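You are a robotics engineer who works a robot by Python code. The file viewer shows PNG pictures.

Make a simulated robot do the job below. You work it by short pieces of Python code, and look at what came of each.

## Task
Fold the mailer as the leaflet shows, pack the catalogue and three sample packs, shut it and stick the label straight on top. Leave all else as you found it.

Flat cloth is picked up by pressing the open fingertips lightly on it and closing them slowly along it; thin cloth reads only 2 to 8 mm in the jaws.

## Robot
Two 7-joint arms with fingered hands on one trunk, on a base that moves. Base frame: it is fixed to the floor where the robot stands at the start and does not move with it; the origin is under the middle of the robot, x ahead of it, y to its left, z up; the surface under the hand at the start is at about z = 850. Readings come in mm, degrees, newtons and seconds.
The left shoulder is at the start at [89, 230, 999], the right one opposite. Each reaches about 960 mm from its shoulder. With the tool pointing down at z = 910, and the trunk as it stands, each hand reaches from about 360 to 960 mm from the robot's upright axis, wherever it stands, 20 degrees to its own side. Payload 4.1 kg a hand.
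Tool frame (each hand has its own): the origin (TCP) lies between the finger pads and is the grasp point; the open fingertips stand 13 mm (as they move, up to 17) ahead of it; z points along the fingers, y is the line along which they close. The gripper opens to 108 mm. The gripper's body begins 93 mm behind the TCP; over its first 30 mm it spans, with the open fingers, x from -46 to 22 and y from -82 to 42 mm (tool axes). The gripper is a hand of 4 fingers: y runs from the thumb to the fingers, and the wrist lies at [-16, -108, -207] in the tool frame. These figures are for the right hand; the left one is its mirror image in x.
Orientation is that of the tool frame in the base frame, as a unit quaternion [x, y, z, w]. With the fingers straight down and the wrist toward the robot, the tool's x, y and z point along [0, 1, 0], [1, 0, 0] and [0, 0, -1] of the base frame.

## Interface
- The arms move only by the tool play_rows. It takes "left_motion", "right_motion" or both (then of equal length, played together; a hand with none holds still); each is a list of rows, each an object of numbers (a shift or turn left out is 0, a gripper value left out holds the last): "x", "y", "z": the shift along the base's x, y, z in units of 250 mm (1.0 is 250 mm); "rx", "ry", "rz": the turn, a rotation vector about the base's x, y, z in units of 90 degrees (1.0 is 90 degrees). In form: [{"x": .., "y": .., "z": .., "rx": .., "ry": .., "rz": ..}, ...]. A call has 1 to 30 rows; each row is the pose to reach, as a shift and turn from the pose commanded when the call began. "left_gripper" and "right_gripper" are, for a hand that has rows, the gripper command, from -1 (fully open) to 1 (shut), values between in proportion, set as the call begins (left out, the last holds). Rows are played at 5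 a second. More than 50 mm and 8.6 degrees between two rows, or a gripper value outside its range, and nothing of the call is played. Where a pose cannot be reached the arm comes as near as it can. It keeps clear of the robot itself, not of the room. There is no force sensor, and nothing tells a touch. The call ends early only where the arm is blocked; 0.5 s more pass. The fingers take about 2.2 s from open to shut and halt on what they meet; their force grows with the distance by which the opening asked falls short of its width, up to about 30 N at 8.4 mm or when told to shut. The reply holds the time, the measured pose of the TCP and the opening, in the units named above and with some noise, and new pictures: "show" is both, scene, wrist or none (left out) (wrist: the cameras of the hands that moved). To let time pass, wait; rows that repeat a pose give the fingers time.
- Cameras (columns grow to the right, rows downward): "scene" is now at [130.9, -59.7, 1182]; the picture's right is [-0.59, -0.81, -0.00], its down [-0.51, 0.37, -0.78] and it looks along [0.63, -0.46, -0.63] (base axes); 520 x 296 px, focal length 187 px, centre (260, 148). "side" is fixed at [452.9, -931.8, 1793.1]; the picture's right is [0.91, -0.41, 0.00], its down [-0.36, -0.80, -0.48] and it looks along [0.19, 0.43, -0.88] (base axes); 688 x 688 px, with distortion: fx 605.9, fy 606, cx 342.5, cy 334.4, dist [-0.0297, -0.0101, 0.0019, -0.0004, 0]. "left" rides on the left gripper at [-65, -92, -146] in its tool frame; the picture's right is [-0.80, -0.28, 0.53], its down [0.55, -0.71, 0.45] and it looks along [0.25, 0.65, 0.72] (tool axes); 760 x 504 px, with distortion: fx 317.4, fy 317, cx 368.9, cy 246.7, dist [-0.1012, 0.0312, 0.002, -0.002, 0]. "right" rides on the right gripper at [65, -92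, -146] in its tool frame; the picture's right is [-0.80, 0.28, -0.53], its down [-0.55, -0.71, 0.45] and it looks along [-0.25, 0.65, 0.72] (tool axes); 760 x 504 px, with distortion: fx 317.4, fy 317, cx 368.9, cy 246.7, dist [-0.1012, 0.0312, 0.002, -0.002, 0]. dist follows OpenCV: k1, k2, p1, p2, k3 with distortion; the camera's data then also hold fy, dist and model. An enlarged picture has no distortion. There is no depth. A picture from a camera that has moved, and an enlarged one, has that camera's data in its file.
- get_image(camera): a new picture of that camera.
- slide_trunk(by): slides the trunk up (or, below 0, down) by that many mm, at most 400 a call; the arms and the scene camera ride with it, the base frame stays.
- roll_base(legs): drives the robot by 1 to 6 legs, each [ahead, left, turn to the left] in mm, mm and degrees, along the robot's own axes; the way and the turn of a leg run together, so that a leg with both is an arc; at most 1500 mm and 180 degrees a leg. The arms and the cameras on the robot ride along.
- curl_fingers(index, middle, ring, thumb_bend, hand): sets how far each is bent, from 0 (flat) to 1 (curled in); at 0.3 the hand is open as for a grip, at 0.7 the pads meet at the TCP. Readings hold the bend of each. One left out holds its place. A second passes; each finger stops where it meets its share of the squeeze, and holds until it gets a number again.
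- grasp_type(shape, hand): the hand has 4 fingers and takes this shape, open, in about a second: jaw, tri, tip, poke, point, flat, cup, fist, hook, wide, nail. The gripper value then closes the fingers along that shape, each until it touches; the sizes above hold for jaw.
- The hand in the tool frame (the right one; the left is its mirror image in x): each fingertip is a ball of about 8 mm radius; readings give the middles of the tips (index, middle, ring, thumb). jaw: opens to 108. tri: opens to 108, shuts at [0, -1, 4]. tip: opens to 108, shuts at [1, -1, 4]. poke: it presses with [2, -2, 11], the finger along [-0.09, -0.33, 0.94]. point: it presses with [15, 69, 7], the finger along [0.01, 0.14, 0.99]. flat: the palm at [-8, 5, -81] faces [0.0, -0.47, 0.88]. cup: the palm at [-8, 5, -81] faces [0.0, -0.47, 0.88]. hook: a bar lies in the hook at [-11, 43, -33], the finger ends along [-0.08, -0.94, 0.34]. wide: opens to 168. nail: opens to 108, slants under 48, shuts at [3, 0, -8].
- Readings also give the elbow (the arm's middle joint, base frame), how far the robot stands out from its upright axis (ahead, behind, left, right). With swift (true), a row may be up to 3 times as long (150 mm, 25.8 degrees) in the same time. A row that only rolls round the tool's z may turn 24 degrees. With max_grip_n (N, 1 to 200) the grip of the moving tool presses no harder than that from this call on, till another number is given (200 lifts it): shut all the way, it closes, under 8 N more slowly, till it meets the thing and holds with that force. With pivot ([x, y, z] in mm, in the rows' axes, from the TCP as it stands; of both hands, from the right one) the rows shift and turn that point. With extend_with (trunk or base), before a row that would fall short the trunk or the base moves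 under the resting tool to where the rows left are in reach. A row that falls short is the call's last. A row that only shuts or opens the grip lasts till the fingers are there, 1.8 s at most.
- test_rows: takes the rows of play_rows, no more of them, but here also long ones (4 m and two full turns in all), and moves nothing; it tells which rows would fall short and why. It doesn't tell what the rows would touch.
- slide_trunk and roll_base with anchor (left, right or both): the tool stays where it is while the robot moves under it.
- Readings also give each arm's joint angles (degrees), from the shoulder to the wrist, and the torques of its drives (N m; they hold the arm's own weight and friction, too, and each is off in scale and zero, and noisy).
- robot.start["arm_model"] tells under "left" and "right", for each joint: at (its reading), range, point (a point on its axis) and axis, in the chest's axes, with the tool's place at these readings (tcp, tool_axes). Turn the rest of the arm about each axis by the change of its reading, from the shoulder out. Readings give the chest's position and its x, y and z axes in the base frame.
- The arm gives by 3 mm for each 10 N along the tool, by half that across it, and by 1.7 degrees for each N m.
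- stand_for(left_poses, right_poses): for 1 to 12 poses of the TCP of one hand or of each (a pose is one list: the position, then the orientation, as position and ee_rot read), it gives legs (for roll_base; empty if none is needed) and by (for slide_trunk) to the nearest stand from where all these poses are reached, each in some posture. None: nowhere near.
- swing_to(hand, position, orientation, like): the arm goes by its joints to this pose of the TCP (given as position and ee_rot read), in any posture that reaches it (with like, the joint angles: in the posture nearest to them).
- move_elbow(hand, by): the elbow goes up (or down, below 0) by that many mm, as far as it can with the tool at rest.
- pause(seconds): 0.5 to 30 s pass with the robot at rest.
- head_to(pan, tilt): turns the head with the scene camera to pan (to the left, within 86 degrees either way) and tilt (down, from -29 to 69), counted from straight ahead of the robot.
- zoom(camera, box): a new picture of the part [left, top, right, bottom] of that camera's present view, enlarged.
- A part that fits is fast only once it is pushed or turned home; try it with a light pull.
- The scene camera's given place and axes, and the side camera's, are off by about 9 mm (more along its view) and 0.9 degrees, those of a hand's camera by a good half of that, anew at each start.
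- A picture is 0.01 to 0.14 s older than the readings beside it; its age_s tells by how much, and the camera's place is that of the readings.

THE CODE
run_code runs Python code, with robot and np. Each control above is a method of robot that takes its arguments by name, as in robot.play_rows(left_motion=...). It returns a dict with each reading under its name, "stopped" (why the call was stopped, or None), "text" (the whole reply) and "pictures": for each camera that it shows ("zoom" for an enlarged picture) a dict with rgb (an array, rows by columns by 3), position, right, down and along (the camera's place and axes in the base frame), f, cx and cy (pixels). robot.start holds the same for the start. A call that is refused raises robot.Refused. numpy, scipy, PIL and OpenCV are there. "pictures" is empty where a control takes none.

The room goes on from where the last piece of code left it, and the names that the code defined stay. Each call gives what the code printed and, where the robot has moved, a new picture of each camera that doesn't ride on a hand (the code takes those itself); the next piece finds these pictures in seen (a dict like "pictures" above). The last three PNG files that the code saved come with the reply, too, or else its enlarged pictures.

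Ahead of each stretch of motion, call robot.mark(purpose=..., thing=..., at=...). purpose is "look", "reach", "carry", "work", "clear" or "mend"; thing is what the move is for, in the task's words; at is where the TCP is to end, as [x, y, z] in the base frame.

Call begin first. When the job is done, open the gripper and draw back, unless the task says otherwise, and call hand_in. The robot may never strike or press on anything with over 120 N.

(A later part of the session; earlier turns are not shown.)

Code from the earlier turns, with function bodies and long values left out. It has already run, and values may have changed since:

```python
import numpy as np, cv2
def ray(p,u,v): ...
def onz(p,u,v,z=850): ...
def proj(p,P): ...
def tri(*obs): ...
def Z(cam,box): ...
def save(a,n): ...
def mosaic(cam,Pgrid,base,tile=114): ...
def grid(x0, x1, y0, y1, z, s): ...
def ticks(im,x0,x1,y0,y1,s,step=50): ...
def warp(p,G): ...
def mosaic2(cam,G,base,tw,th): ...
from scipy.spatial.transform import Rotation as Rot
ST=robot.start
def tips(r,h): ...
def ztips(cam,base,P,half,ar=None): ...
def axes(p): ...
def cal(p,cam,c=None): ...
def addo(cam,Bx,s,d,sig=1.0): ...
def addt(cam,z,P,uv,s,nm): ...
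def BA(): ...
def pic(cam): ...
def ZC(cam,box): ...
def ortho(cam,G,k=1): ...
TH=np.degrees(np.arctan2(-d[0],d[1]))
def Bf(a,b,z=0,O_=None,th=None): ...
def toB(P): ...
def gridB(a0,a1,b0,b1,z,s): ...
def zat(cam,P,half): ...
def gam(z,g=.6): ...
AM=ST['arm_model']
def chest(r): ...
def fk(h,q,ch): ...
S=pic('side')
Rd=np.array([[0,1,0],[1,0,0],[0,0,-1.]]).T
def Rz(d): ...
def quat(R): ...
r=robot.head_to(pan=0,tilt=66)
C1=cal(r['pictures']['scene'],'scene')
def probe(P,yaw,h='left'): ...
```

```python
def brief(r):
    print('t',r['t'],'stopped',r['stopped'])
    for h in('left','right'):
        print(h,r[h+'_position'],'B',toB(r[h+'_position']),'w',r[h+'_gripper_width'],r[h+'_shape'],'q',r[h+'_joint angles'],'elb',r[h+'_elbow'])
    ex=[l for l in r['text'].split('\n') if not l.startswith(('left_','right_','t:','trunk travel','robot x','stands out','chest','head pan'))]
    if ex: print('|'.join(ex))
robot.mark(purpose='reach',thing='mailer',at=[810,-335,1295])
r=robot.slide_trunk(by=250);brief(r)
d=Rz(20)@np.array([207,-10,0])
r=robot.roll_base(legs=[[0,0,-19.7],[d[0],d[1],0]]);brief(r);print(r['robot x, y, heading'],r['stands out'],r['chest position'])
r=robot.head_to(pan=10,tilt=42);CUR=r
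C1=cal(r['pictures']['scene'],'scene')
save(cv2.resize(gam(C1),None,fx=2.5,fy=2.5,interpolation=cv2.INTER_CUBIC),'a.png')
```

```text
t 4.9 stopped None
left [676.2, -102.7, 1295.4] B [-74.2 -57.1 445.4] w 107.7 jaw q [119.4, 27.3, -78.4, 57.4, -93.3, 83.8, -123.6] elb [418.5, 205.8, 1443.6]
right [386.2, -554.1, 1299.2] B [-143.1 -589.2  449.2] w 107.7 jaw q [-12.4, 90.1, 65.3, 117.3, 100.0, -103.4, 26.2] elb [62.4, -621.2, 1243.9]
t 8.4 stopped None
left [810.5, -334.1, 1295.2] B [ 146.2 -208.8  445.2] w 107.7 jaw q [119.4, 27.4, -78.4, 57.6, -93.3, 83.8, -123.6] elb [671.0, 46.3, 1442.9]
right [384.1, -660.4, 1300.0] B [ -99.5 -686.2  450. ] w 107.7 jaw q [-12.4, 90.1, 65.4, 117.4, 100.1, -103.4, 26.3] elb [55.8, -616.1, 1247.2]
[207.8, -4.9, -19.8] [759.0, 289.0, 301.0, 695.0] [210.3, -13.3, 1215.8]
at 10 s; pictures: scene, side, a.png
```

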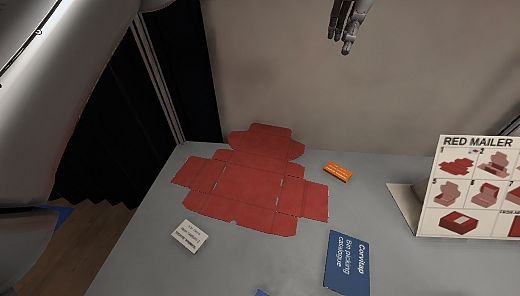

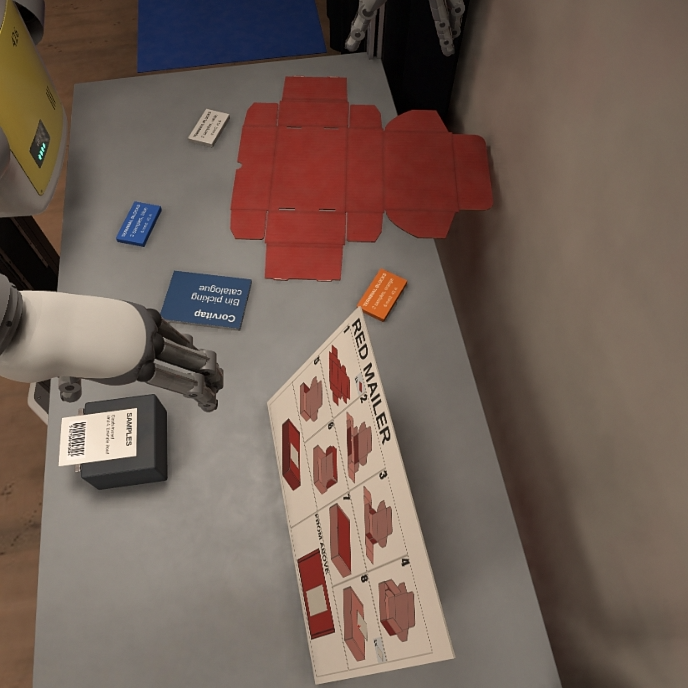

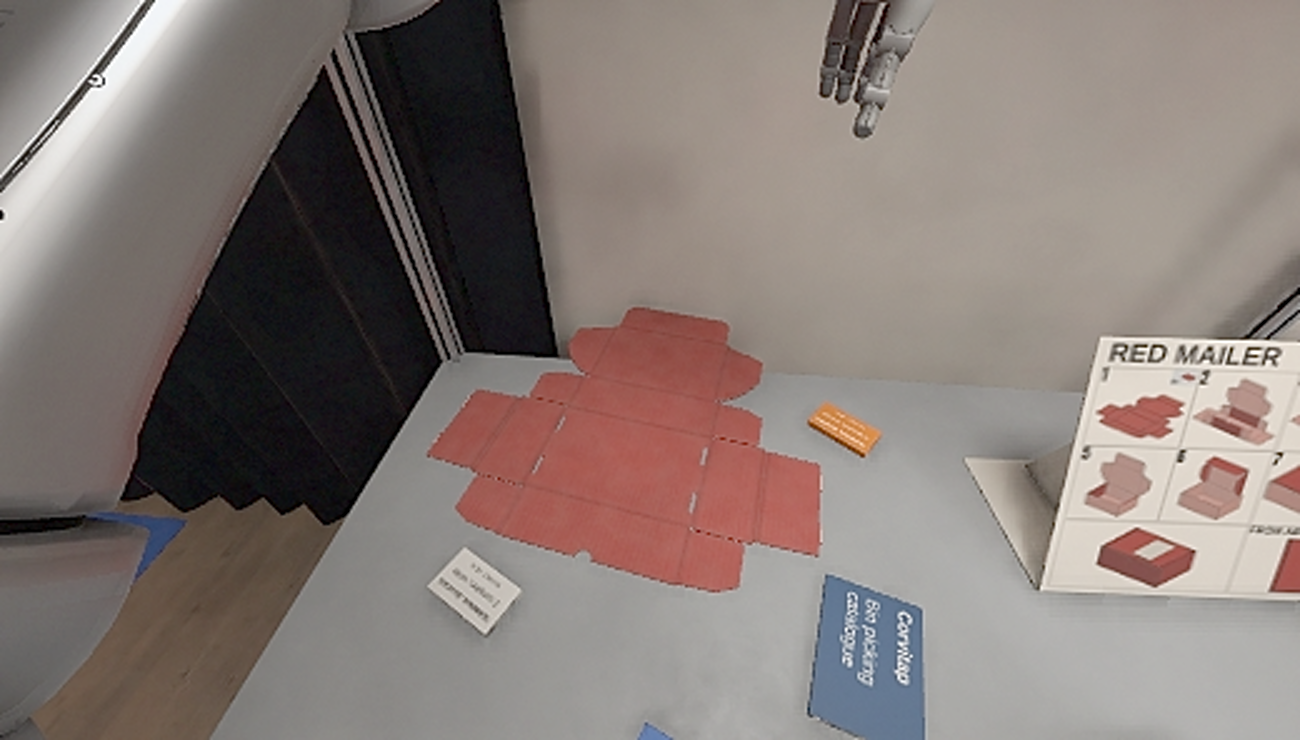

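```python
from scipy.spatial.transform import Slerp
from scipy.interpolate import PchipInterpolator
def pose(r,h): return np.array(r[h+'_position'],float),Rot.from_quat(r[h+'_ee_rot']).as_matrix()
CMD={h:pose(CUR,h) for h in('left','right')}
def Rx(d): return Rot.from_euler('x',d,degrees=True).as_matrix()
def Ry(d): return Rot.from_euler('y',d,degrees=True).as_matrix()
def ori(yaw=0,pitch=0,roll=0):
    # yaw: tool y from box a toward left; pitch>0: fingers swing toward tool y (wrist drops); roll>0: fingers swing toward tool x
    return Rz(TH+yaw)@Rd@Rx(-pitch)@Ry(roll)
def gw(w): return float(np.clip(1-2*w/108,-1,1))
def ang(A,B): return np.degrees(Rot.from_matrix(A@B.T).magnitude())
def resample(start,wps,n):
    P=[start[0]]+[np.array(w[0],float) for w in wps];Rs=[start[1]]+[w[1] for w in wps]
    return P,Rs
def seglen(A,B,v,w): return max(np.linalg.norm(np.array(A[0])-B[0])/v,ang(A[1],B[1])/w)
def path(start,wps,v=40,w=7.5,n=None,smooth=True,ease=True):
    W=[start]+list(wps);L=np.array([max(seglen(W[i],W[i+1],v,w),1e-3) for i in range(len(wps))]);s=np.r_[0,np.cumsum(L)]
    P=np.array([x[0] for x in W],float);sl=Slerp(s,Rot.from_matrix([x[1] for x in W]))
    f=PchipInterpolator(s,P) if smooth and len(W)>2 else (lambda t:np.stack([np.interp(t,s,P[:,k]) for k in range(3)],-1))
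    N=n or max(1,int(np.ceil(s[-1]*(1.15 if ease else 1))))
    while True:
        t=np.arange(1,N+1)/N
        if ease and N>2: t=0.75*t+0.25*(0.5-0.5*np.cos(np.pi*t))
        t=np.clip(t*s[-1],0,s[-1]);out=list(zip(f(t),sl(t).as_matrix()))
        X=[start]+out
        if n or max(seglen(X[i],X[i+1],49,8.5) for i in range(N))<1: return out
        N+=1
def rows(h,ps,c=None):
    p0,R0=c or CMD[h];o=[]
    for p,R in ps:
        d=(np.array(p)-p0)/250;rv=Rot.from_matrix(R@R0.T).as_rotvec()/(np.pi/2)
        o.append(dict(x=float(d[0]),y=float(d[1]),z=float(d[2]),rx=float(rv[0]),ry=float(rv[1]),rz=float(rv[2])))
    return o
def play(L=None,R=None,gl=None,gr=None,quiet=False,**kw):
    global CUR
    n=max(len(L or []),len(R or []))
    D={h:(list(p)+[p[-1]]*(n-len(p))) for h,p in(('left',L),('right',R)) if p}
    for i in range(0,n,30):
        a={h+'_motion':rows(h,p[i:i+30]) for h,p in D.items()}
        if gl is not None and i==0: a['left_gripper']=gl
        if gr is not None and i==0: a['right_gripper']=gr
        r=robot.play_rows(**a,**kw);CUR=r
        for h,p in D.items(): CMD[h]=(np.array(p[i:i+30][-1][0],float),p[i:i+30][-1][1])
        if r['stopped']: print('STOPPED',r['stopped']);break
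    if not quiet:
        brief(r)
    for h in D:
        p,Rm=pose(r,h);print(h,'err',Rz(-TH)@(p-CMD[h][0]),round(ang(Rm,CMD[h][1]),1))
    return r
def both(Lw,Rw,v=40,w=7.5):
    n=max(len(path(CMD['left'],Lw,v,w)),len(path(CMD['right'],Rw,v,w)))
    return path(CMD['left'],Lw,v,w,n),path(CMD['right'],Rw,v,w,n)
def test(L=None,R=None):
    n=max(len(L or []),len(R or []));st=int(np.ceil(n/29))
    D={h:(list(p)+[p[-1]]*(n-len(p))) for h,p in(('left',L),('right',R)) if p}
    r=robot.test_rows(**{h+'_motion':rows(h,p[::-1][::st][::-1]) for h,p in D.items()});print(r['text'])
def ik(h,p,R,q,ch):
    q=np.array(q,float);rg=np.array(AM[h]['range'])
    for it in range(30):
        pc,Rc,pts,ax=fk(h,q,ch)
        e=np.r_[p-pc,200*Rot.from_matrix(R@Rc.T).as_rotvec()]
        if np.linalg.norm(e)<.3: break
        J=np.vstack([np.cross(ax,pc-pts).T,200*ax.T])
        m=np.minimum(q-rg[:,0],rg[:,1]-q);Wt=np.diag(np.clip(m/25,.03,1))
        dq=Wt@J.T@np.linalg.solve(J@Wt@J.T+100*np.eye(6),e)
        q=np.clip(q+np.degrees(dq),rg[:,0],rg[:,1])
    return q,np.linalg.norm(e),pts
def simq(h,ps,q=None,every=4):
    q=CUR[h+'_joint angles'] if q is None else q;ch=chest(CUR)
    for i,(p,R) in enumerate(ps):
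        q,e,pts=ik(h,np.array(p),R,q,ch)
        if i%every==every-1 or i==len(ps)-1: print(h,i,np.round(q).astype(int),'e',round(e),'elbB',np.round(toB(pts[3])),'wrB',np.round(toB(pts[5])))
    return q
Lp,Rp=both([(Bf(10,75,75),ori(-70))],[(Bf(-140,-45,75),ori(0,15))])
simq('left',Lp);simq('right',Rp);test(Lp,Rp)
print('shoulders',[toB(fk(h,CUR[h+'_joint angles'],chest(CUR))[2][1]) for h in('left','right')])
print('leaflet',toB(np.array([[641,-572,1131],[497,-539,850]])),'post',toB(onz(C1,455/2.5,360/2.5)),'foot',toB(onz(C1,965/2.5,458/2.5)))
```

```text
left 3 [ 112   37  -78   75  -94   75 -128] e 0 elbB [-136.  154.  562.] wrB [  19. -137.  595.]
left 7 [ 102   48  -76   89  -95   65 -139] e 0 elbB [-148.  237.  516.] wrB [  3. -58. 524.]
left 11 [  90   57  -76   98  -92   54 -159] e 0 elbB [-179.  308.  459.] wrB [ -7.  24. 448.]
left 15 [  70   62  -64  101  -90   53 -172] e 44 elbB [-217.  358.  373.] wrB [-17.  94. 374.]
left 19 [ 115   58 -138  107 -107    1 -157] e 94 elbB [-217.  276.  591.] wrB [-114.  123.  315.]
left 21 [ 117   48 -146  100 -154  -24 -108] e 0 elbB [-171.  226.  574.] wrB [-12. 182. 282.]
right 3 [-12  87  60 138  97 -96  44] e 0 elbB [-418. -788.  375.] wrB [-220. -611.  594.]
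right 7 [-65 100  87 144  78 -70  71] e 101 elbB [-444. -772.  483.] wrB [-196. -544.  551.]
right 11 [-66 125  71 144  49 -78 111] e 202 elbB [-296. -713.  531.] wrB [-143. -412.  478.]
right 15 [-66 147  64 144  39 -94 143] e 271 elbB [-193. -613.  552.] wrB [-153. -302.  415.]
right 19 [ -66  147   63  144   44 -115  172] e 491 elbB [-193. -613.  551.] wrB [-147. -307.  406.]
right 21 [ -66  147   67  144   51 -115  172] e 530 elbB [-193. -612.  553.] wrB [-146. -300.  420.]
left hand would fall short: row 15, 16, 17, 18, 19, 20, 21, 22 (row 15: joint 7 at its end (1 is at the shoulder); short by 25.0 mm and 4.0 degrees; another posture of the arm reaches the last pose; with extend_with the robot looks for a place from which the rows are in reach)
right hand would fall short: row 6, 7, 8, 9, 10, 11, 12, 13, 14, 15, 16, 17, 18, 19, 20, 21, 22 (row 6: joint 4 at its end (1 is at the shoulder); short by 29.0 mm and 1.0 degrees; another posture of the arm reaches the last pose; with extend_with the robot looks for a place from which the rows are in reach)
left fingertips at the last pose, as now bent (base frame): [[793.0, -77.0, 922.0], [812.0, -78.0, 922.0], [830.0, -81.0, 926.0], [820.0, 43.0, 924.0]]
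right fingertips at the last pose, as now bent (base frame): [[679.0, -79.0, 938.0], [672.0, -97.0, 938.0], [663.0, -112.0, 942.0], [566.0, -43.0, 908.0]]
shoulders [array([-471. ,   63.6,  397.1]), array([-448.6, -405.3,  366.6])]
leaflet [[  94.8 -496.3  281. ]
 [ -49.4 -528.2    0. ]] post [125.2 358.2   0. ] foot [ 144.1 -487.5    0. ]
at 10 s; pictures: scene, side
```

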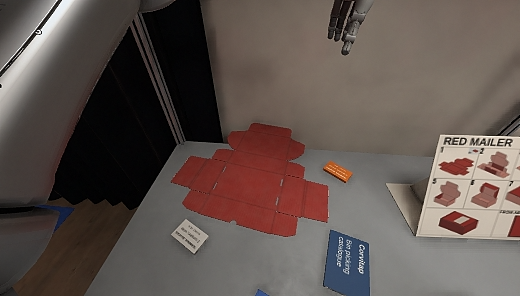

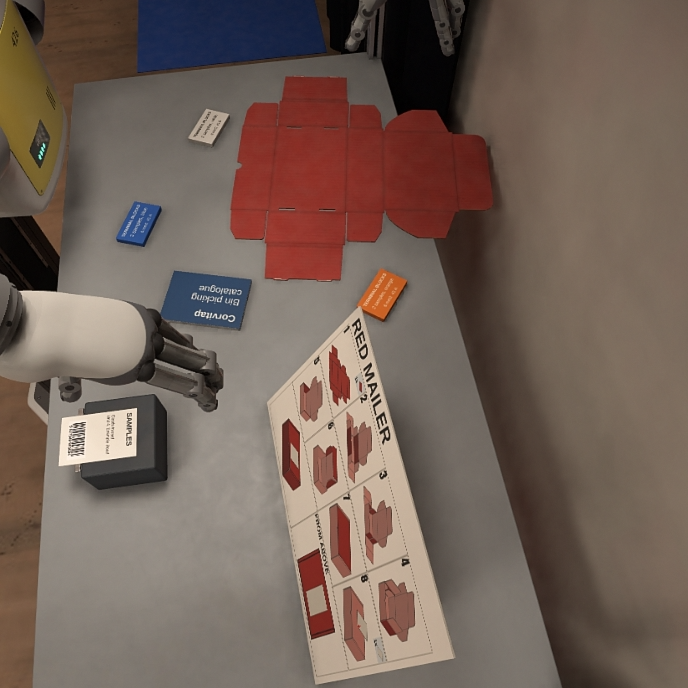

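```python
def fkb(h,Q,ch):
    m=AM[h];N=len(Q);R=np.tile(np.eye(3),(N,1,1));t=np.zeros((N,3));pts=[];axs=[]
    for i in range(7):
        p=np.array(m['point'][i]);ax=np.array(m['axis'][i]);ax=ax/np.linalg.norm(ax)
        pts.append(R@p+t);axs.append(R@ax)
        Ri=Rot.from_rotvec(np.radians(Q[:,i]-m['at'][i])[:,None]*ax).as_matrix()
        t=t+np.einsum('nij,nj->ni',R,p-Ri@p);R=R@Ri
    c,M=ch
    return c+(R@np.array(m['tcp'])+t)@M.T,M@R@np.array(m['tool_axes']).T,c+np.stack(pts,1)@M.T,np.stack(axs,1)@M.T
def sols(h,p,R,ch,N=300):
    rg=np.array(AM[h]['range']);rs=np.random.RandomState(0);Q=rg[:,0]+rs.rand(N,7)*(rg[:,1]-rg[:,0])
    for it in range(50):
        pc,Rc,pts,ax=fkb(h,Q,ch)
        e=np.c_[p-pc,200*Rot.from_matrix(R@Rc.transpose(0,2,1)).as_rotvec()]
        J=np.concatenate([np.cross(ax,pc[:,None]-pts),200*ax],2).transpose(0,2,1)
        dq=np.einsum('nji,nj->ni',J,np.linalg.solve(J@J.transpose(0,2,1)+200*np.eye(6),e[...,None])[...,0])
        dq=np.degrees(dq);dq*=np.minimum(1,30/(1e-9+np.abs(dq).max(1)))[:,None]
        Q=np.clip(Q+dq,rg[:,0],rg[:,1])
    ok=np.linalg.norm(e,axis=1)<1
    Q=Q[ok];pts=pts[ok];mg=np.minimum(Q-rg[:,0],rg[:,1]-Q).min(1)
    return Q,mg,pts
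def show(h,p,R,dz=0,k=4):
    c,M=chest(CUR);ch=(c+[0,0,dz],M);Q,mg,pts=sols(h,p,R,ch)
    for sgn in(1,-1):
        idx=np.where((Q[:,5]*sgn>0)&(mg>5))[0]
        if not len(idx): continue
        idx=idx[np.argsort(pts[idx,3,2])];idx=idx[np.unique(np.linspace(0,len(idx)-1,k).astype(int))]
        for i in idx: print('   ',np.round(Q[i]).astype(int),'m',int(mg[i]),'elb',np.round(toB(pts[i,3])).astype(int))
KP={'Lhold':('left',Bf(10,75,10),ori(-70)),'Rscoop':('right',Bf(-140,-45,10),ori(0,15)),'Lside':('left',Bf(0,260,10),ori(-90,15)),'Rside':('right',Bf(0,-260,10),ori(90,15)),'Rside2':('right',Bf(0,-90,140),ori(90,0))}
for dz in(0,-130):
    for n,(h,p,R) in KP.items():
        print(dz,n);show(h,p,R,dz)
```

```text
0 Lhold
    [  26   25    0   91 -119   97  123] m 18 elb [-305  238   70]
    [ 57  64 -77  92 -67  41 125] m 46 elb [-259  383  312]
    [  76   65 -107   95  -43   26  110] m 40 elb [-230  369  386]
    [  97   59 -140  109   32   11   46] m 7 elb [-191  318  474]
    [  24   13    0  111   53 -110  -43] m 5 elb [-305  163   40]
    [ 47  62 -58 114  85 -50 -22] m 29 elb [-283  387  269]
    [  80   66 -104  114   99  -22  -24] m 29 elb [-228  366  412]
    [ 107   47 -141   97 -156  -20 -111] m 6 elb [-151  241  516]
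0 Rscoop
    [   5   -7  -52  129  136  100 -144] m 14 elb [-401 -327   -8]
    [  90    3  -99  113 -140  108  -42] m 7 elb [ -72 -244  347]
    [  99    0 -105  112 -132  100  -34] m 15 elb [ -87 -210  393]
    [ 126  -14 -119  109 -116   73  -15] m 8 elb [-193 -104  494]
    [  6  -8 -67 112 -48 -99  57] m 14 elb [-403 -316   -6]
    [  1 -11 -65 111 -52 -95  53] m 12 elb [-433 -303   -4]
    [  14   -4  -72  113  -41 -107   65] m 8 elb [-349 -336   -1]
    [  97    2 -119  129   42 -103  165] m 7 elb [ -76 -231  379]
0 Lside
    [ 30  42   0  55 -91 107  79] m 8 elb [-301  328  145]
    [ 38  61 -47  58 -51  85  73] m 30 elb [-311  391  236]
    [ 56  69 -90  63 -21  72  59] m 43 elb [-289  403  322]
    [  82   66 -138   71   13   67   38] m 8 elb [-235  372  405]
    [  28   40    4   80   93 -109  -76] m 6 elb [-310  321  132]
    [ 30  52 -12  80 107 -95 -79] m 19 elb [-324  368  181]
    [ 52  70 -62  76 140 -73 -95] m 23 elb [-297  407  318]
    [  69   70  -92   73  158  -68 -107] m 5 elb [-263  392  375]
0 Rside
    [  20    7   15   95 -122  108  108] m 6 elb [-274 -432   20]
    [ 48  63 -72  97 -52  36 104] m 47 elb [-178 -674  269]
    [  67   66 -103  103  -18   22   77] m 41 elb [-145 -662  348]
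    [  97   56 -141  116   65   23    6] m 6 elb [ -92 -575  467]
    [  18    8    4  116   64 -108  -48] m 7 elb [-284 -435   16]
    [ 51  65 -68 118 103 -32 -41] m 26 elb [-177 -680  293]
    [ 75  66 -97 115 130 -18 -61] m 28 elb [-133 -649  387]
    [ 102   48 -140   97 -135  -32 -141] m 7 elb [ -73 -520  487]
0 Rside2
    [  48   15  -20   94 -117   98  149] m 16 elb [-123 -419  141]
    [ 82  45 -82  95 -74  45 154] m 18 elb [ -59 -519  389]
    [ 103   45 -113   98  -41   24  133] m 33 elb [ -65 -485  497]
    [ 127   31 -141  117   78   14   31] m 5 elb [-111 -370  616]
    [  43    6  -21  115   56 -110  -16] m 5 elb [-157 -366  103]
    [ 59  35 -49 117  75 -74  -1] m 27 elb [ -85 -507  235]
    [ 102   46 -104  118   93  -24    5] m 26 elb [ -69 -494  501]
    [ 131   23 -140   97 -137  -25 -103] m 6 elb [-128 -311  626]
-130 Lhold
    [  36   30    2   96 -112  107  136] m 7 elb [-248  257   -5]
    [ 59  68 -59  97 -71  58 137] m 35 elb [-268  394  210]
    [  88   73 -104  100  -45   37  121] m 42 elb [-257  379  329]
    [ 112   66 -142  108   -2   23   84] m 5 elb [-238  328  421]
    [  35   29   -4  118   73 -109  -22] m 6 elb [-255  251  -16]
    [ 47  62 -38 119  91 -69 -17] m 24 elb [-279  388  150]
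    [ 91  74 -97 119 112 -34 -25] m 24 elb [-262  378  348]
    [ 116   64 -129  114  150  -21  -55] m 14 elb [-233  306  445]
-130 Rscoop
    [ 104   10  -87  120 -124  109  -45] m 6 elb [ -71 -257  326]
    [ 112    9  -93  120 -119  100  -39] m 14 elb [ -91 -238  374]
    [ 121    7  -98  119 -114   91  -34] m 23 elb [-120 -215  417]
    [ 142    0 -111  118 -105   67  -24] m 22 elb [-227 -153  493]
-130 Lside
    [ 36  50  -3  63 -80 110  93] m 5 elb [-290  359   69]
    [ 44  69 -44  67 -47  88  84] m 26 elb [-317  413  169]
    [ 64  78 -84  71 -25  77  71] m 37 elb [-311  419  254]
    [  96   75 -139   77    5   71   50] m 7 elb [-274  384  352]
    [  34   49    4   88  107 -110  -62] m 5 elb [-301  361   61]
    [ 37  64 -16  87 121 -94 -69] m 20 elb [-323  406  133]
    [ 57  78 -55  84 142 -79 -83] m 22 elb [-320  423  243]
    [ 77  79 -87  82 156 -73 -95] m 7 elb [-300  409  307]
-130 Rside
    [  30   22    5  101 -103  104  131] m 11 elb [-203 -508  -51]
    [ 49  66 -53 103 -62  50 124] m 40 elb [-181 -685  164]
    [  80   74 -101  109  -26   29   96] m 34 elb [-163 -677  297]
    [ 110   66 -142  121   36   23   40] m 5 elb [-145 -613  412]
    [  29   18    3  124   79 -108  -27] m 6 elb [-213 -487  -65]
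    [ 44  65 -41 125 102 -52 -28] m 19 elb [-192 -690  153]
    [ 86  75 -93 123 131 -25 -49] m 20 elb [-163 -670  329]
    [ 119   56 -141  107 -147  -32 -121] m 6 elb [-127 -541  458]
-130 Rside2
    [  64   22  -22   92 -104   99  160] m 12 elb [ -64 -425  118]
    [ 91  48 -73  94 -67  57 156] m 15 elb [ -64 -519  319]
    [ 110   50 -104   97  -41   38  141] m 31 elb [ -92 -506  421]
    [ 133   42 -139  109   19   25   90] m 7 elb [-148 -432  530]
    [  60   15  -20  115   74 -108    0] m 6 elb [ -79 -393   80]
    [ 83  46 -58 116  96 -64   4] m 27 elb [ -62 -526  278]
    [113  51 -96 115 118 -35  -8] m 28 elb [-103 -505  443]
    [ 145   27 -141   97 -147  -35  -85] m 6 elb [-197 -328  570]
at 10 s; pictures: none, as the robot has not moved
```

```python
KP={'Lscoop':('left',Bf(-135,35,15),ori(0,15)),'Lscoop2':('left',Bf(-20,35,85),ori(0,15)),'Lscoop3':('left',Bf(-135,35,15),ori(0,35)),'Rhold':('right',Bf(10,-70,10),ori(75))}
for dz in(0,-80):
    for n,(h,p,R) in KP.items():
        print(dz,n);show(h,p,R,dz,5)
```

```text
0 Lscoop
0 Lscoop2
    [  25   41  -22  134 -159   90 -137] m 5 elb [-328  316  115]
    [  37   53  -37  134 -155   85 -120] m 8 elb [-293  361  198]
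    [  65   63  -71  134 -153   78  -93] m 10 elb [-234  370  344]
    [ 102   54 -116  134 -156   69  -59] m 8 elb [-170  279  503]
    [ 114   43 -131  134 -158   66  -40] m 5 elb [-149  197  558]
    [ 11   0 -20 135 -11 -94  12] m 8 elb [-390   65   -5]
    [ 10  -8 -15 135 -14 -94   4] m 9 elb [-391   16   -1]
    [ 18  28 -36 137  -1 -93  45] m 6 elb [-362  239   44]
    [ 25  42 -48 139   2 -90  62] m 5 elb [-334  312  108]
    [ 102   55 -142  138   -1  -70  140] m 5 elb [-176  291  495]
0 Lscoop3
    [ -34  -17    5  136 -143   42  132] m 5 elb [-644  -68   40]
    [-28  10 -32 137 -32 -41  27] m 6 elb [-657   98   19]
    [-14  36 -48 135 -48 -54  65] m 8 elb [-587  266   49]
    [  8  53 -73 136 -52 -74  90] m 8 elb [-462  362  117]
    [  42   57 -113  136  -48  -96  113] m 7 elb [-302  371  207]
    [  61   49 -136  137  -42 -108  129] m 6 elb [-213  328  258]
0 Rhold
    [  31    3  -14   93 -142   91  144] m 22 elb [-217 -376   53]
    [  38   16  -29   92 -129   80  156] m 16 elb [-170 -437   90]
    [  97   32 -122   91  -63    7  167] m 5 elb [ -43 -422  440]
    [ 111   22 -129   95 -150    1  -89] m 13 elb [ -65 -327  511]
    [ 118   14 -139  108  145   18  -16] m 7 elb [ -88 -273  534]
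    [  27   -9  -20  106   26 -100  -27] m 14 elb [-264 -304   39]
    [ 42  24 -51 110  49 -73   4] m 33 elb [-149 -472  119]
    [ 78  39 -98 111  50 -33  39] m 32 elb [ -54 -495  339]
    [  90   37 -115  109   36  -19   61] m 31 elb [ -45 -461  404]
    [ 111   21 -132   92 -129   -3 -110] m 15 elb [ -65 -324  510]
-80 Lscoop
-80 Lscoop2
    [  29   27   -5  137 -158  107 -153] m 6 elb [-287  245    5]
    [  34   41  -16  136 -150  102 -137] m 7 elb [-275  311   69]
    [  48   57  -35  135 -143   92 -117] m 8 elb [-257  367  181]
    [  72   67  -65  136 -140   80  -96] m 8 elb [-238  375  315]
    [ 125   52 -129  136 -147   58  -50] m 8 elb [-205  226  541]
    [  24  -11  -11  138  -16 -110    1] m 5 elb [-311   -1  -48]
    [  24  -11  -10  138  -16 -110    0] m 5 elb [-311   -5  -47]
    [  24  -15   -8  138  -18 -109   -4] m 6 elb [-311  -27  -42]
    [  24  -17   -7  138  -19 -108   -7] m 5 elb [-312  -41  -38]
-80 Lscoop3
-80 Rhold
    [  37   -2   -6   98 -145  104  146] m 10 elb [-195 -337   -6]
    [  45   18  -28   96 -125   86  163] m 8 elb [-131 -437   52]
    [ 105   37 -120   96  -57   12  164] m 8 elb [ -57 -438  418]
    [ 109   36 -130  103  -16    1  126] m 16 elb [ -63 -423  440]
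    [ 127   19 -139  114  136   16   -4] m 7 elb [-117 -289  520]
    [  35   -7  -20  111   31 -108  -18] m 6 elb [-219 -304  -15]
    [ 52  29 -52 116  57 -75  13] m 28 elb [-104 -486  104]
    [ 79  43 -87 117  61 -43  32] m 27 elb [ -57 -511  281]
    [ 107   37 -127  112   27   -9   82] m 20 elb [ -61 -437  432]
    [ 126   18 -142   95 -116  -15 -112] m 5 elb [-112 -288  511]
at 10 s; pictures: none, as the robot has not moved
```

```python
BX=lambda: Rz(TH)
def frame(y,z):
    # tool axes from box-frame directions; z exact
    z=np.array(z,float);z/=np.linalg.norm(z);y=np.array(y,float);y-=z*(y@z);y/=np.linalg.norm(y)
    return BX()@np.array([np.cross(y,z),y,z]).T
def at(Pb,R,off): return (Bf(*Pb)-R@np.array(off,float),R)
def backpose(th,r,b,psi,sl,n=-9,rollth=None):
    t=np.radians(th);er=np.array([np.cos(t),0,np.sin(t)]);en=np.array([-np.sin(t),0,np.cos(t)]);eb=np.array([0,1.,0])
    P=np.array([76.5,0,1])+r*er+n*en+b*eb
    t=np.radians(th if rollth is None else rollth);er=np.array([np.cos(t),0,np.sin(t)]);en=np.array([-np.sin(t),0,np.cos(t)])
    d=np.cos(np.radians(psi))*er+np.sin(np.radians(psi))*eb
    z=np.cos(np.radians(sl))*d-np.sin(np.radians(sl))*en
    return at(P,frame(-en,z),[15,68,-1])
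KP={'Lhold':('left',Bf(-50,0,12),ori(-30))}
for a in[(0,186,-165,75,15),(30,165,-130,85,0),(60,140,-120,90,-8),(115,130,-115,90,-8)]: KP[str(a)]=('right',)+backpose(*a)
for n,(h,p,R) in KP.items():
    print(n,toB(p));show(h,p,R,0,4)
```

```text
Lhold [-50.   0.  12.]
    [  12    9    2  122 -152   99  160] m 11 elb [-382  135    2]
    [  54   61  -67  120 -132   54 -137] m 23 elb [-252  373  290]
    [  96   54 -117  122 -148   36  -92] m 16 elb [-166  289  469]
    [ 105   47 -128  124 -158   35  -73] m 5 elb [-146  237  509]
    [  10    0  -15  130   13 -103  -10] m 11 elb [-391   69   -5]
    [ 23  42 -44 134  29 -79  33] m 10 elb [-343  313  103]
    [ 58  62 -90 133  22 -54  70] m 10 elb [-254  377  300]
    [  98   53 -140  127   -8  -36  122] m 6 elb [-168  292  470]
(0, 186, -165, 75, 15) [ 252.8 -143.2   57.4]
    [  49    4   20   56 -150   91  -70] m 13 elb [-127 -364  137]
    [ 60  33 -55  50 -81  58 -56] m 48 elb [ -80 -493  238]
    [ 71  38 -85  53 -52  44 -62] m 50 elb [ -63 -502  298]
    [  93   35 -136   67   21   28 -101] m 11 elb [ -44 -453  411]
    [ 47   5  -2  71  42 -91 133] m 24 elb [-133 -364  130]
    [ 56  32 -47  76  79 -62 151] m 21 elb [ -92 -498  214]
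    [ 91 -15 114  53 -50 -82  81] m 7 elb [-102 -195  326]
    [  93   35 -116   68  156  -27  121] m 7 elb [ -43 -440  421]
(30, 165, -130, 85, 0) [ 177.  -127.7  127.2]
    [  33    0   17   81 -132   82  -94] m 22 elb [-206 -366   61]
    [  37   28  -22   78 -102   54  -79] m 51 elb [-167 -520  117]
    [ 59  49 -75  81 -52  18 -92] m 62 elb [-109 -589  268]
    [ 104   39 -138  101  113   31  142] m 9 elb [ -57 -455  487]
    [ 32   3  -1  99  47 -81 110] m 25 elb [-212 -377   56]
    [ 55  49 -67 102  66 -22 150] m 22 elb [-120 -597  253]
    [  90   48 -110   84 -149  -11   32] m 15 elb [ -63 -525  429]
    [ 103   36 -141   78 -102  -32    4] m 5 elb [ -53 -443  480]
(60, 140, -120, 90, -8) [  88.4 -128.5  138.5]
    [  20    0   10   93 -117   71 -124] m 22 elb [-283 -384   16]
    [  26   32  -27   92  -90   35 -113] m 52 elb [-229 -563   85]
    [  41   50  -63   97  -41    6 -143] m 28 elb [-174 -624  191]
    [ 103   39 -141  114  120   55  100] m 5 elb [ -56 -459  481]
    [ 18   1  -2 113  54 -71  79] m 23 elb [-293 -386   12]
    [ 38  49 -59 111  34 -12 140] m 31 elb [-187 -626  175]
    [  69   56  -91   94 -117  -13  -45] m 46 elb [-105 -608  335]
    [  98   42 -141   92  -81  -48  -55] m 6 elb [ -57 -491  455]
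(115, 130, -115, 90, -8) [ -25.1 -123.5   80.5]
    [  0   0  -6  93 -78  52 152] m 19 elb [-413 -397  -17]
    [  8  28 -42 102 -17  19 113] m 42 elb [-348 -558   26]
    [ 18  42 -55 116  58  14  47] m 28 elb [-286 -619   87]
    [  84   34 -139  117  107   88   36] m 7 elb [ -47 -466  351]
    [ -2  -1  -5 116  85 -52   0] m 22 elb [-425 -397  -17]
    [  7  29 -28 116 109 -18  -7] m 27 elb [-351 -566   29]
    [  36   49  -67   97 -129  -31 -109] m 34 elb [-200 -629  164]
    [  80   36 -140   94  -79  -83 -123] m 7 elb [ -53 -485  331]
at 10 s; pictures: none, as the robot has not moved
```

```python
za=ZC('scene',[110,0,350,137]);zb=ZC('side',[320,0,520,200])
save(cv2.resize(gam(za,.4),None,fx=2,fy=2,interpolation=cv2.INTER_CUBIC),'a.png');save(gam(zb,.4),'b.png')
for u,v in[(140,492),(240,510),(335,522)]: print('curtain hem',toB(onz(C1,u/2.5,v/2.5,20)),toB(onz(C1,u/2.5,v/2.5,100)))
BB=(-300,420,-350,420)
save(ticks(ortho('scene',gridB(*BB,2,1.3)),*BB,1.3,50),'c.png')
```

```text
curtain hem [  -9.3 1743.1 -830. ] [ -30.9 1634.7 -750. ]
curtain hem [  30. 1360. -830.] [   6.2 1273.6 -750. ]
curtain hem [  80.1 1029.5 -830. ] [  53.3  962.  -750. ]
at 10 s; pictures: a.png, b.png, c.png
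```

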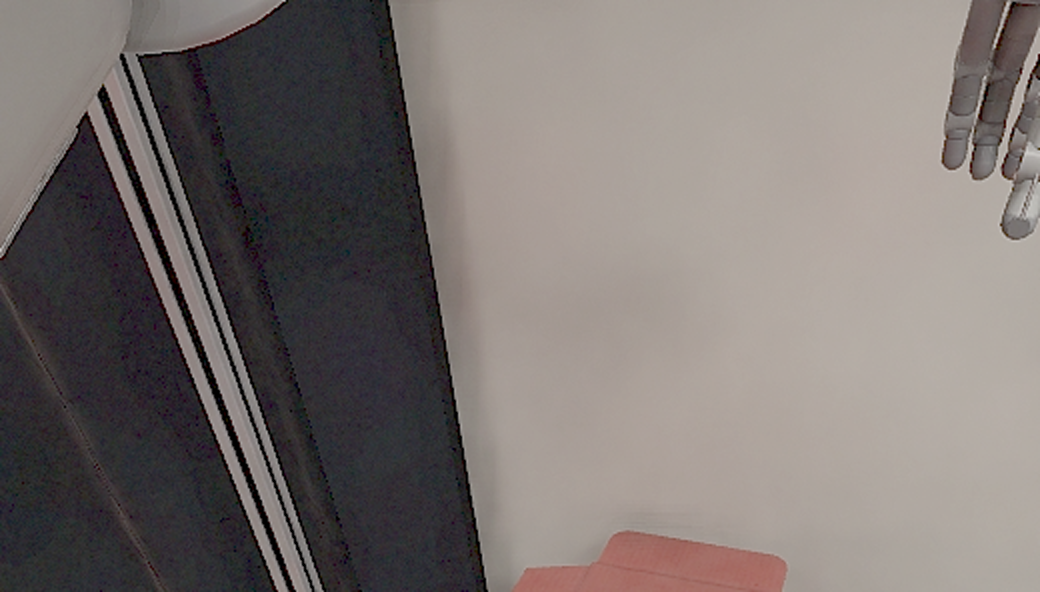

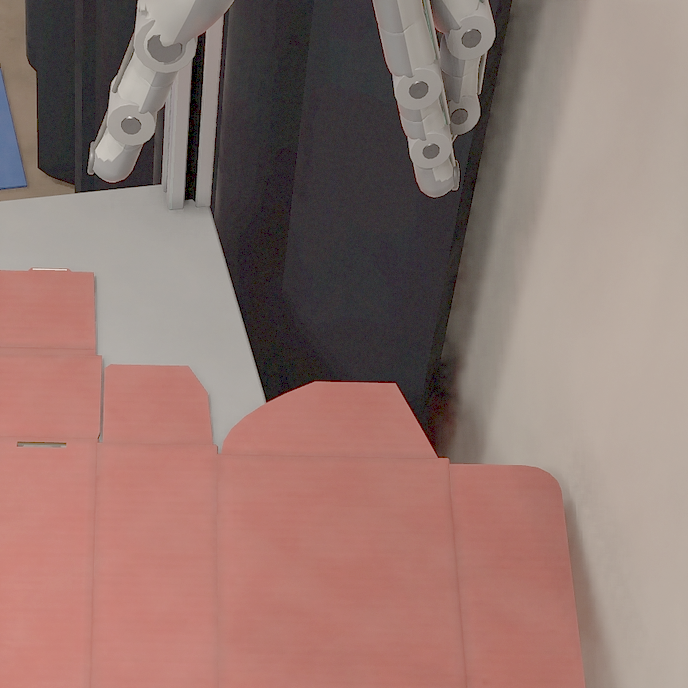

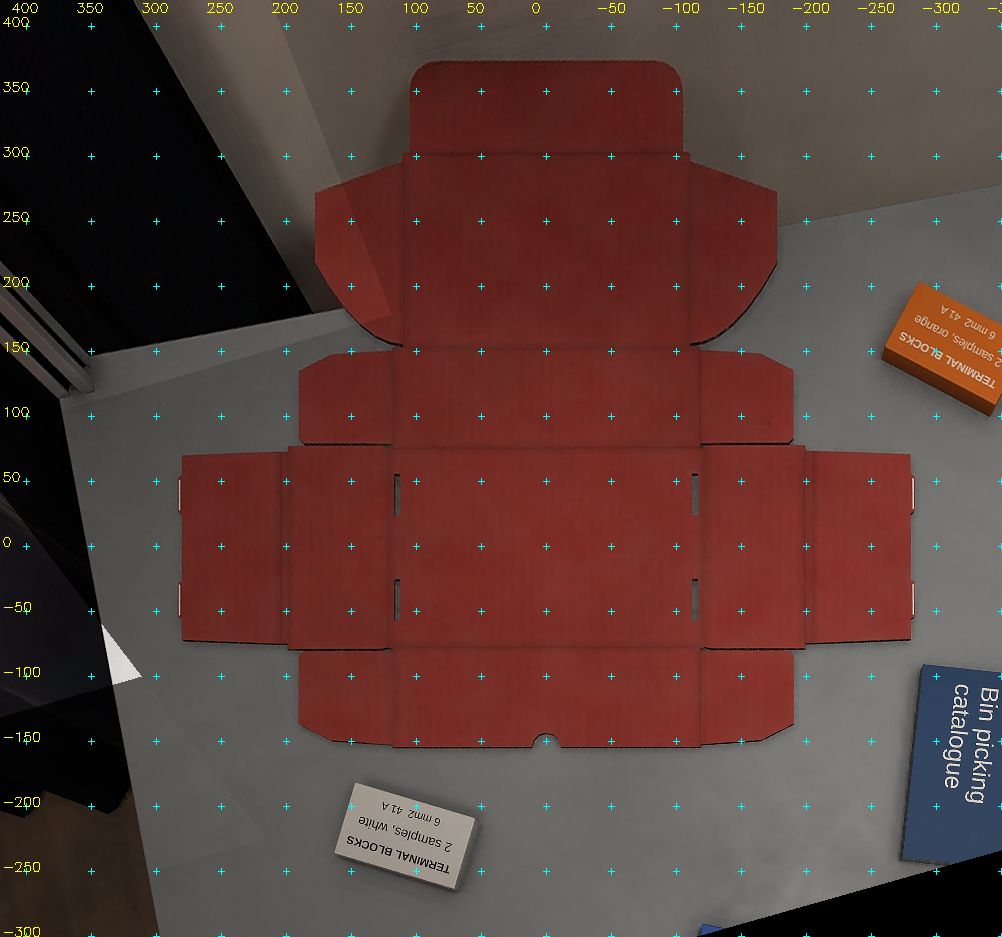

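```python
def backL(th,r,b,psi,sl=-8,n=-9,lag=0):
    t=np.radians(th);er=np.array([np.cos(t),0,np.sin(t)]);en=np.array([-np.sin(t),0,np.cos(t)]);eb=np.array([0,1.,0])
    P=np.array([76.5,0,1])+r*er+n*en+b*eb
    d=np.cos(np.radians(psi))*er+np.sin(np.radians(psi))*eb
    z=np.cos(np.radians(sl))*d-np.sin(np.radians(sl))*en
    R=frame(-en,z);R=Rot.from_rotvec(BX()@d*np.radians(lag)).as_matrix()@R
    return at(P,R,[-15,68,-1])
def backtraj(ths,lagmax=35):
    K=[0,15,30,60,90,130]
    return [backL(t,np.interp(t,K,[173,172,165,150,145,145]),np.interp(t,K,[149,146,141,134,133,133]),np.interp(t,K,[-40,-46,-55,-80,-92,-97]),lag=np.interp(t,K,[0,0,0,.3,.7,1])*lagmax) for t in ths]
for lg in(-40,40):
    T=backtraj([0,115],lg);print(lg,[Rz(-TH)@t[1][:,1] for t in T])
p,R=backtraj([0])[0];show('left',p,R,0,6)
```

```text
-40 [array([ 0.1, -0.1, -1. ]), array([ 1. , -0.1, -0.2])]
40 [array([ 0.1, -0.1, -1. ]), array([ 0.5, -0.2,  0.8])]
    [  34   11   30   63 -128   74  -72] m 33 elb [-251  157   72]
    [  31   26    1   61 -103   58  -64] m 49 elb [-273  242   94]
    [ 37  45 -39  62 -66  35 -67] m 59 elb [-273  325  167]
    [ 41  50 -53  64 -50  28 -73] m 61 elb [-267  341  196]
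    [ 47  54 -69  68 -25  20 -87] m 66 elb [-257  354  232]
    [  70   59 -105   86   74   12 -167] m 5 elb [-212  351  340]
    [ 32  12  13  83  52 -74 133] m 34 elb [-261  158   65]
    [ 61 -11  75  76   8 -94  95] m 12 elb [-151    5  175]
    [ 76  -7 104  71 -13 -92  78] m 15 elb [-112    4  256]
    [ 64  59 -83  82 144 -10 119] m 20 elb [-220  355  323]
    [  83   52 -121   64 -133  -27   56] m 25 elb [-164  301  388]
    [  89   46 -140   62 -111  -37   48] m 6 elb [-141  266  407]
at 10 s; pictures: none, as the robot has not moved
```

```python
q0=[37,45,-39,62,-66,35,-67]
for lg in(-60,-30,0):
    print('lag',lg);simq('left',backtraj(np.arange(0,121,4),lg),q0,5)
pre=backL(0,205,200,-40,n=60);print(toB(pre[0]))
print('way L');Lp=path(CMD['left'],[(Bf(130,20,330),Slerp([0,1],Rot.from_matrix([CMD['left'][1],pre[1]]))(.45).as_matrix()),pre]);simq('left',Lp);test(L=Lp)
print('way R');Rp=path(CMD['right'],[(Bf(-60,-380,360),ori(50)),(Bf(-40,-60,70),ori(60))]);simq('right',Rp);test(R=Rp)
```

```text
lag -60
left 4 [ 30  41 -27  65 -59  38 -91] e 0 elbB [-301.  314.  131.] wrB [ 31. 290. 130.]
left 9 [  27   39  -18   65  -53   52 -117] e 0 elbB [-314.  307.  115.] wrB [ 18. 326. 130.]
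left 14 [  29   44  -18   64  -52   67 -128] e 0 elbB [-310.  331.  142.] wrB [ 21. 359. 169.]
left 19 [  26   50  -17   73  -55   69 -130] e 0 elbB [-337.  359.  159.] wrB [ -8. 364. 208.]
left 24 [  18   54  -13   86  -58   65 -132] e 0 elbB [-390.  382.  161.] wrB [-64. 357. 224.]
left 29 [   5   52   -6   96  -60   60 -143] e 0 elbB [-458.  375.  133.] wrB [-132.  351.  194.]
left 30 [   3   51   -5   97  -60   59 -146] e 0 elbB [-471.  371.  126.] wrB [-144.  350.  185.]
lag -30
left 4 [ 30  41 -27  65 -59  38 -91] e 0 elbB [-301.  314.  131.] wrB [ 31. 290. 130.]
left 9 [  26   39  -17   65  -53   51 -119] e 0 elbB [-317.  305.  111.] wrB [ 15. 324. 127.]
left 14 [  27   42  -16   66  -53   65 -136] e 0 elbB [-320.  322.  125.] wrB [ 10. 355. 152.]
left 19 [  22   45  -12   74  -55   66 -147] e 0 elbB [-354.  340.  125.] wrB [-25. 362. 172.]
left 24 [  13   45   -6   84  -58   64 -158] e 0 elbB [-406.  343.  107.] wrB [-80. 360. 168.]
left 29 [   5   31   10   88  -68   73 -172] e 0 elbB [-446.  275.   43.] wrB [-134.  357.  125.]
left 30 [   8   16   27   88  -83   89 -172] e 0 elbB [-415.  195.   10.] wrB [-144.  356.  114.]
lag 0
left 4 [ 30  41 -27  65 -59  38 -91] e 0 elbB [-301.  314.  131.] wrB [ 31. 290. 130.]
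left 9 [  26   38  -17   66  -54   50 -120] e 0 elbB [-319.  303.  108.] wrB [ 13. 322. 124.]
left 14 [  24   39  -13   66  -53   63 -144] e 0 elbB [-328.  310.  109.] wrB [  2. 350. 134.]
left 19 [  19   38   -6   72  -55   67 -164] e 0 elbB [-358.  308.   92.] wrB [-32. 360. 133.]
left 24 [  21   12   35   75  -90   97 -172] e 21 elbB [-332.  171.   29.] wrB [-74. 362. 112.]
left 29 [  18    7   40   75  -87  101 -172] e 103 elbB [-333.  125.   18.] wrB [-105.  361.   62.]
left 30 [  16    7   37   74  -83  100 -172] e 120 elbB [-325.  109.   19.] wrB [-112.  361.   52.]
[265.4 194.  128.5]
way L
left 3 [ 111   42  -76   73  -90   81 -106] e 0 elbB [-147.  186.  563.] wrB [ 32. -87. 623.]
left 7 [ 99  58 -73  84 -84  73 -91] e 0 elbB [-183.  293.  510.] wrB [ 30.  45. 569.]
left 11 [ 84  67 -70  86 -77  60 -80] e 0 elbB [-228.  360.  448.] wrB [ 33. 158. 487.]
left 15 [ 68  70 -66  82 -65  46 -75] e 0 elbB [-258.  389.  383.] wrB [ 42. 246. 388.]
left 19 [ 55  64 -61  72 -52  38 -75] e 0 elbB [-262.  385.  311.] wrB [ 60. 301. 289.]
left 23 [ 49  54 -57  57 -41  35 -75] e 0 elbB [-244.  351.  246.] wrB [ 86. 323. 207.]
every row is in reach
left fingertips at the last pose, as now bent (base frame): [[1103.0, -26.0, 920.0], [1086.0, -34.0, 920.0], [1068.0, -38.0, 918.0], [1080.0, -16.0, 1040.0]]
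way R
right 3 [ -9  96  55 127 109 -89  27] e 0 elbB [-400. -781.  428.] wrB [-176. -622.  635.]
right 7 [-10 112  42 134 116 -60  20] e 0 elbB [-381. -748.  527.] wrB [-135. -516.  590.]
right 11 [-24 138  41 138 112 -27  24] e 0 elbB [-320. -640.  641.] wrB [-107. -398.  524.]
right 15 [-66 147  70 135  65 -33  60] e 28 elbB [-193. -611.  554.] wrB [ -89. -305.  439.]
right 19 [-66 147  58 128  27 -27  92] e 198 elbB [-192. -615.  549.] wrB [ -69. -330.  409.]
right 21 [-66 147  54 125  12 -28 106] e 272 elbB [-192. -616.  547.] wrB [ -66. -340.  396.]
right hand would fall short: row 16, 17, 18, 19, 20, 21, 22 (row 16: joint 1, 2 at its end (1 is at the shoulder); short by 24.0 mm and 1.0 degrees; another posture of the arm reaches the last pose; with extend_with the robot looks for a place from which the rows are in reach)
right fingertips at the last pose, as now bent (base frame): [[750.0, -76.0, 917.0], [762.0, -91.0, 917.0], [772.0, -106.0, 921.0], [659.0, -158.0, 918.0]]
at 10 s; pictures: scene, side
```

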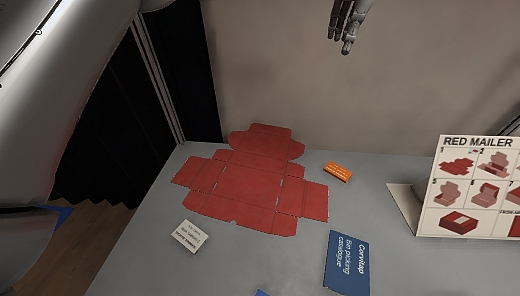

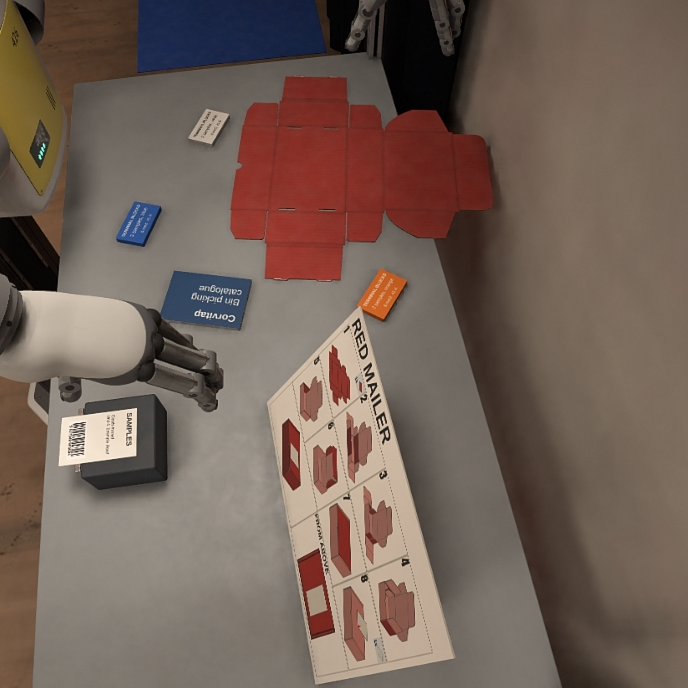

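```python
for wp in([(Bf(-20,-520,400),ori(20,20)),(Bf(30,-330,280),ori(45,25)),(Bf(-40,-60,70),ori(55))],
          [(Bf(-30,-560,390),ori(0,35)),(Bf(20,-400,230),ori(25,40)),(Bf(0,-200,110),ori(50,20)),(Bf(-40,-60,70),ori(55))],
          [(Bf(-90,-600,300),ori(10,10)),(Bf(-60,-420,170),ori(30,15)),(Bf(-20,-230,100),ori(50,10)),(Bf(-40,-60,70),ori(55))]):
    Rp=path(CMD['right'],wp);simq('right',Rp);test(R=Rp)
```

```text
right 3 [ -8  89  53 130  94 -82  32] e 0 elbB [-405. -787.  382.] wrB [-187. -640.  604.]
right 7 [ -5  95  30 140  79 -52  40] e 0 elbB [-388. -782.  413.] wrB [-150. -562.  527.]
right 11 [-58 123  46 129  11  -9  94] e 0 elbB [-311. -722.  529.] wrB [ -93. -481.  433.]
right 15 [-66 145  49 126   0 -17 111] e 0 elbB [-199. -626.  544.] wrB [ -79. -359.  375.]
right 19 [-66 147  53 126  11 -27 108] e 169 elbB [-192. -617.  547.] wrB [ -70. -342.  391.]
right 22 [-66 147  54 127  14 -32 110] e 275 elbB [-192. -616.  547.] wrB [ -73. -337.  395.]
every row is in reach
right fingertips at the last pose, as now bent (base frame): [[754.0, -80.0, 917.0], [764.0, -96.0, 917.0], [773.0, -111.0, 921.0], [656.0, -154.0, 918.0]]
right 3 [-10  81  56 139  78 -85  41] e 0 elbB [-419. -787.  333.] wrB [-229. -632.  574.]
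right 7 [-66  94  61 144  18 -41  87] e 17 elbB [-477. -780.  453.] wrB [-212. -567.  459.]
right 11 [-65 117  35 132 -42 -37 140] e 0 elbB [-342. -747.  500.] wrB [-173. -513.  332.]
right 15 [-66 146  30 124 -47 -39 155] e 0 elbB [-197. -628.  538.] wrB [-126. -424.  285.]
right 19 [-66 147  43 122 -28 -28 141] e 153 elbB [-193. -620.  543.] wrB [ -86. -376.  340.]
right 23 [-66 147  54 127  14 -32 110] e 275 elbB [-192. -616.  547.] wrB [ -73. -337.  395.]
right hand would fall short: row 6, 7, 8, 9, 10, 11, 12, 13, 14, 15, 16, 17, 18, 19, 20, 21, 22, 23, 24 (row 6: joint 4 at its end (1 is at the shoulder); short by 26.0 mm and 6.0 degrees; another posture of the arm reaches the last pose; with extend_with the robot looks for a place from which the rows are in reach)
right fingertips at the last pose, as now bent (base frame): [[754.0, -80.0, 917.0], [764.0, -96.0, 917.0], [773.0, -111.0, 921.0], [656.0, -154.0, 918.0]]
right 3 [-14  75  57 137  89 -93  30] e 0 elbB [-438. -783.  295.] wrB [-222. -669.  537.]
right 7 [-66  88  61 144  62 -41  45] e 39 elbB [-512. -780.  436.] wrB [-206. -624.  429.]
right 11 [-66 115  33 142  -3 -26  98] e 0 elbB [-354. -753.  494.] wrB [-185. -506.  338.]
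right 15 [-66 147  35 126 -27 -23 137] e 26 elbB [-194. -624.  540.] wrB [-112. -397.  307.]
right 19 [-66 147  47 125  -3 -27 119] e 184 elbB [-193. -619.  544.] wrB [ -77. -358.  363.]
right 22 [-66 147  54 127  14 -32 110] e 275 elbB [-192. -616.  547.] wrB [ -73. -337.  395.]
right hand would fall short: row 7, 8, 9, 10, 11, 12, 13, 14, 15, 16, 17, 18, 19, 20, 21, 22, 23 (row 7: joint 1, 4 at its end (1 is at the shoulder); short by 36.0 mm and 3.0 degrees; another posture of the arm reaches the last pose; with extend_with the robot looks for a place from which the rows are in reach)
right fingertips at the last pose, as now bent (base frame): [[754.0, -80.0, 917.0], [764.0, -96.0, 917.0], [773.0, -111.0, 921.0], [656.0, -154.0, 918.0]]
at 10 s; pictures: scene, side
```

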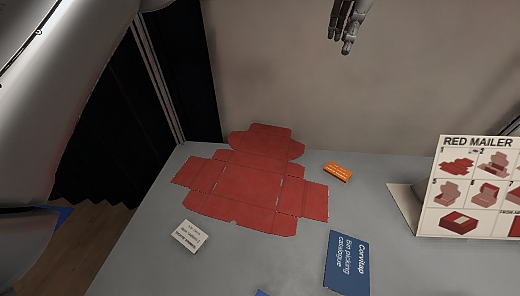

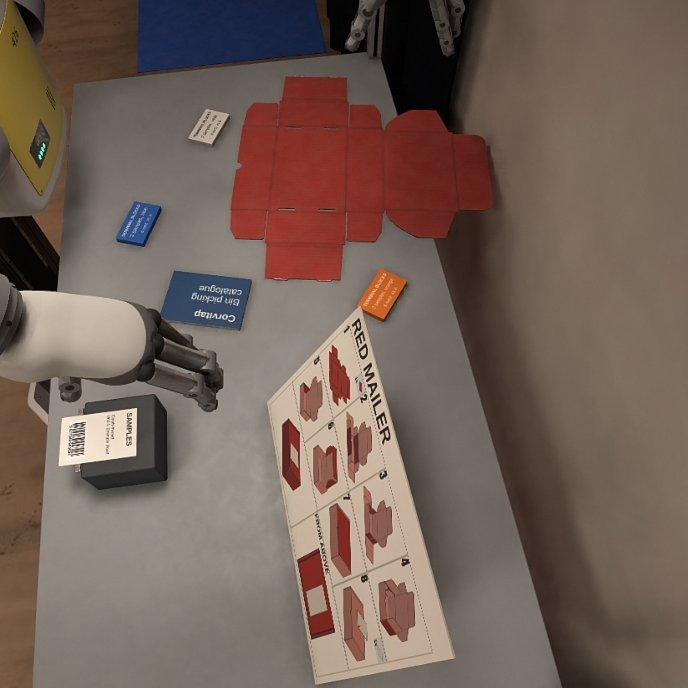

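```python
def pick(h,p,R,sgn,ez,dz=0):
    c,M=chest(CUR);Q,mg,pts=sols(h,p,R,(c+[0,0,dz],M),600)
    idx=np.where((Q[:,5]*sgn>0)&(mg>8))[0];i=idx[np.argmin(np.abs(toB(pts[idx,3])[:,2]-ez))]
    print('pick',np.round(Q[i]),'m',int(mg[i]),'elb',np.round(toB(pts[i,3])));return Q[i]
def jsim(h,q1):
    q0=np.array(CUR[h+'_joint angles']);Q=q0+np.linspace(0,1,9)[:,None]*(q1-q0)
    p,R,pts,_=fkb(h,Q,chest(CUR))
    for i in range(9): print('tcp',np.round(toB(p[i])),'wr',np.round(toB(pts[i,5])),'el',np.round(toB(pts[i,3])))
RH=(Bf(-40,-50,75),ori(55))
qR=pick('right',*RH,-1,280);jsim('right',qR)
```

```text
pick [ 70.  36. -83. 125.  38. -65.  63.] m 19 elb [ -62. -489.  289.]
tcp [-103. -684.  452.] wr [-209. -710.  659.] el [-416. -787.  396.]
tcp [ -52. -678.  380.] wr [-154. -721.  586.] el [-391. -785.  344.]
tcp [   3. -638.  309.] wr [ -94. -697.  514.] el [-351. -772.  298.]
tcp [  54. -563.  247.] wr [ -36. -638.  450.] el [-301. -747.  261.]
tcp [  88. -458.  200.] wr [   8. -546.  401.] el [-245. -711.  237.]
tcp [  97. -337.  166.] wr [  26. -435.  366.] el [-188. -664.  228.]
tcp [  75. -217.  140.] wr [  13. -320.  341.] el [-136. -610.  235.]
tcp [  26. -116.  112.] wr [ -29. -219.  315.] el [ -93. -550.  256.]
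tcp [-40. -50.  75.] wr [ -89. -148.  282.] el [ -62. -489.  289.]
at 10 s; pictures: none, as the robot has not moved
```

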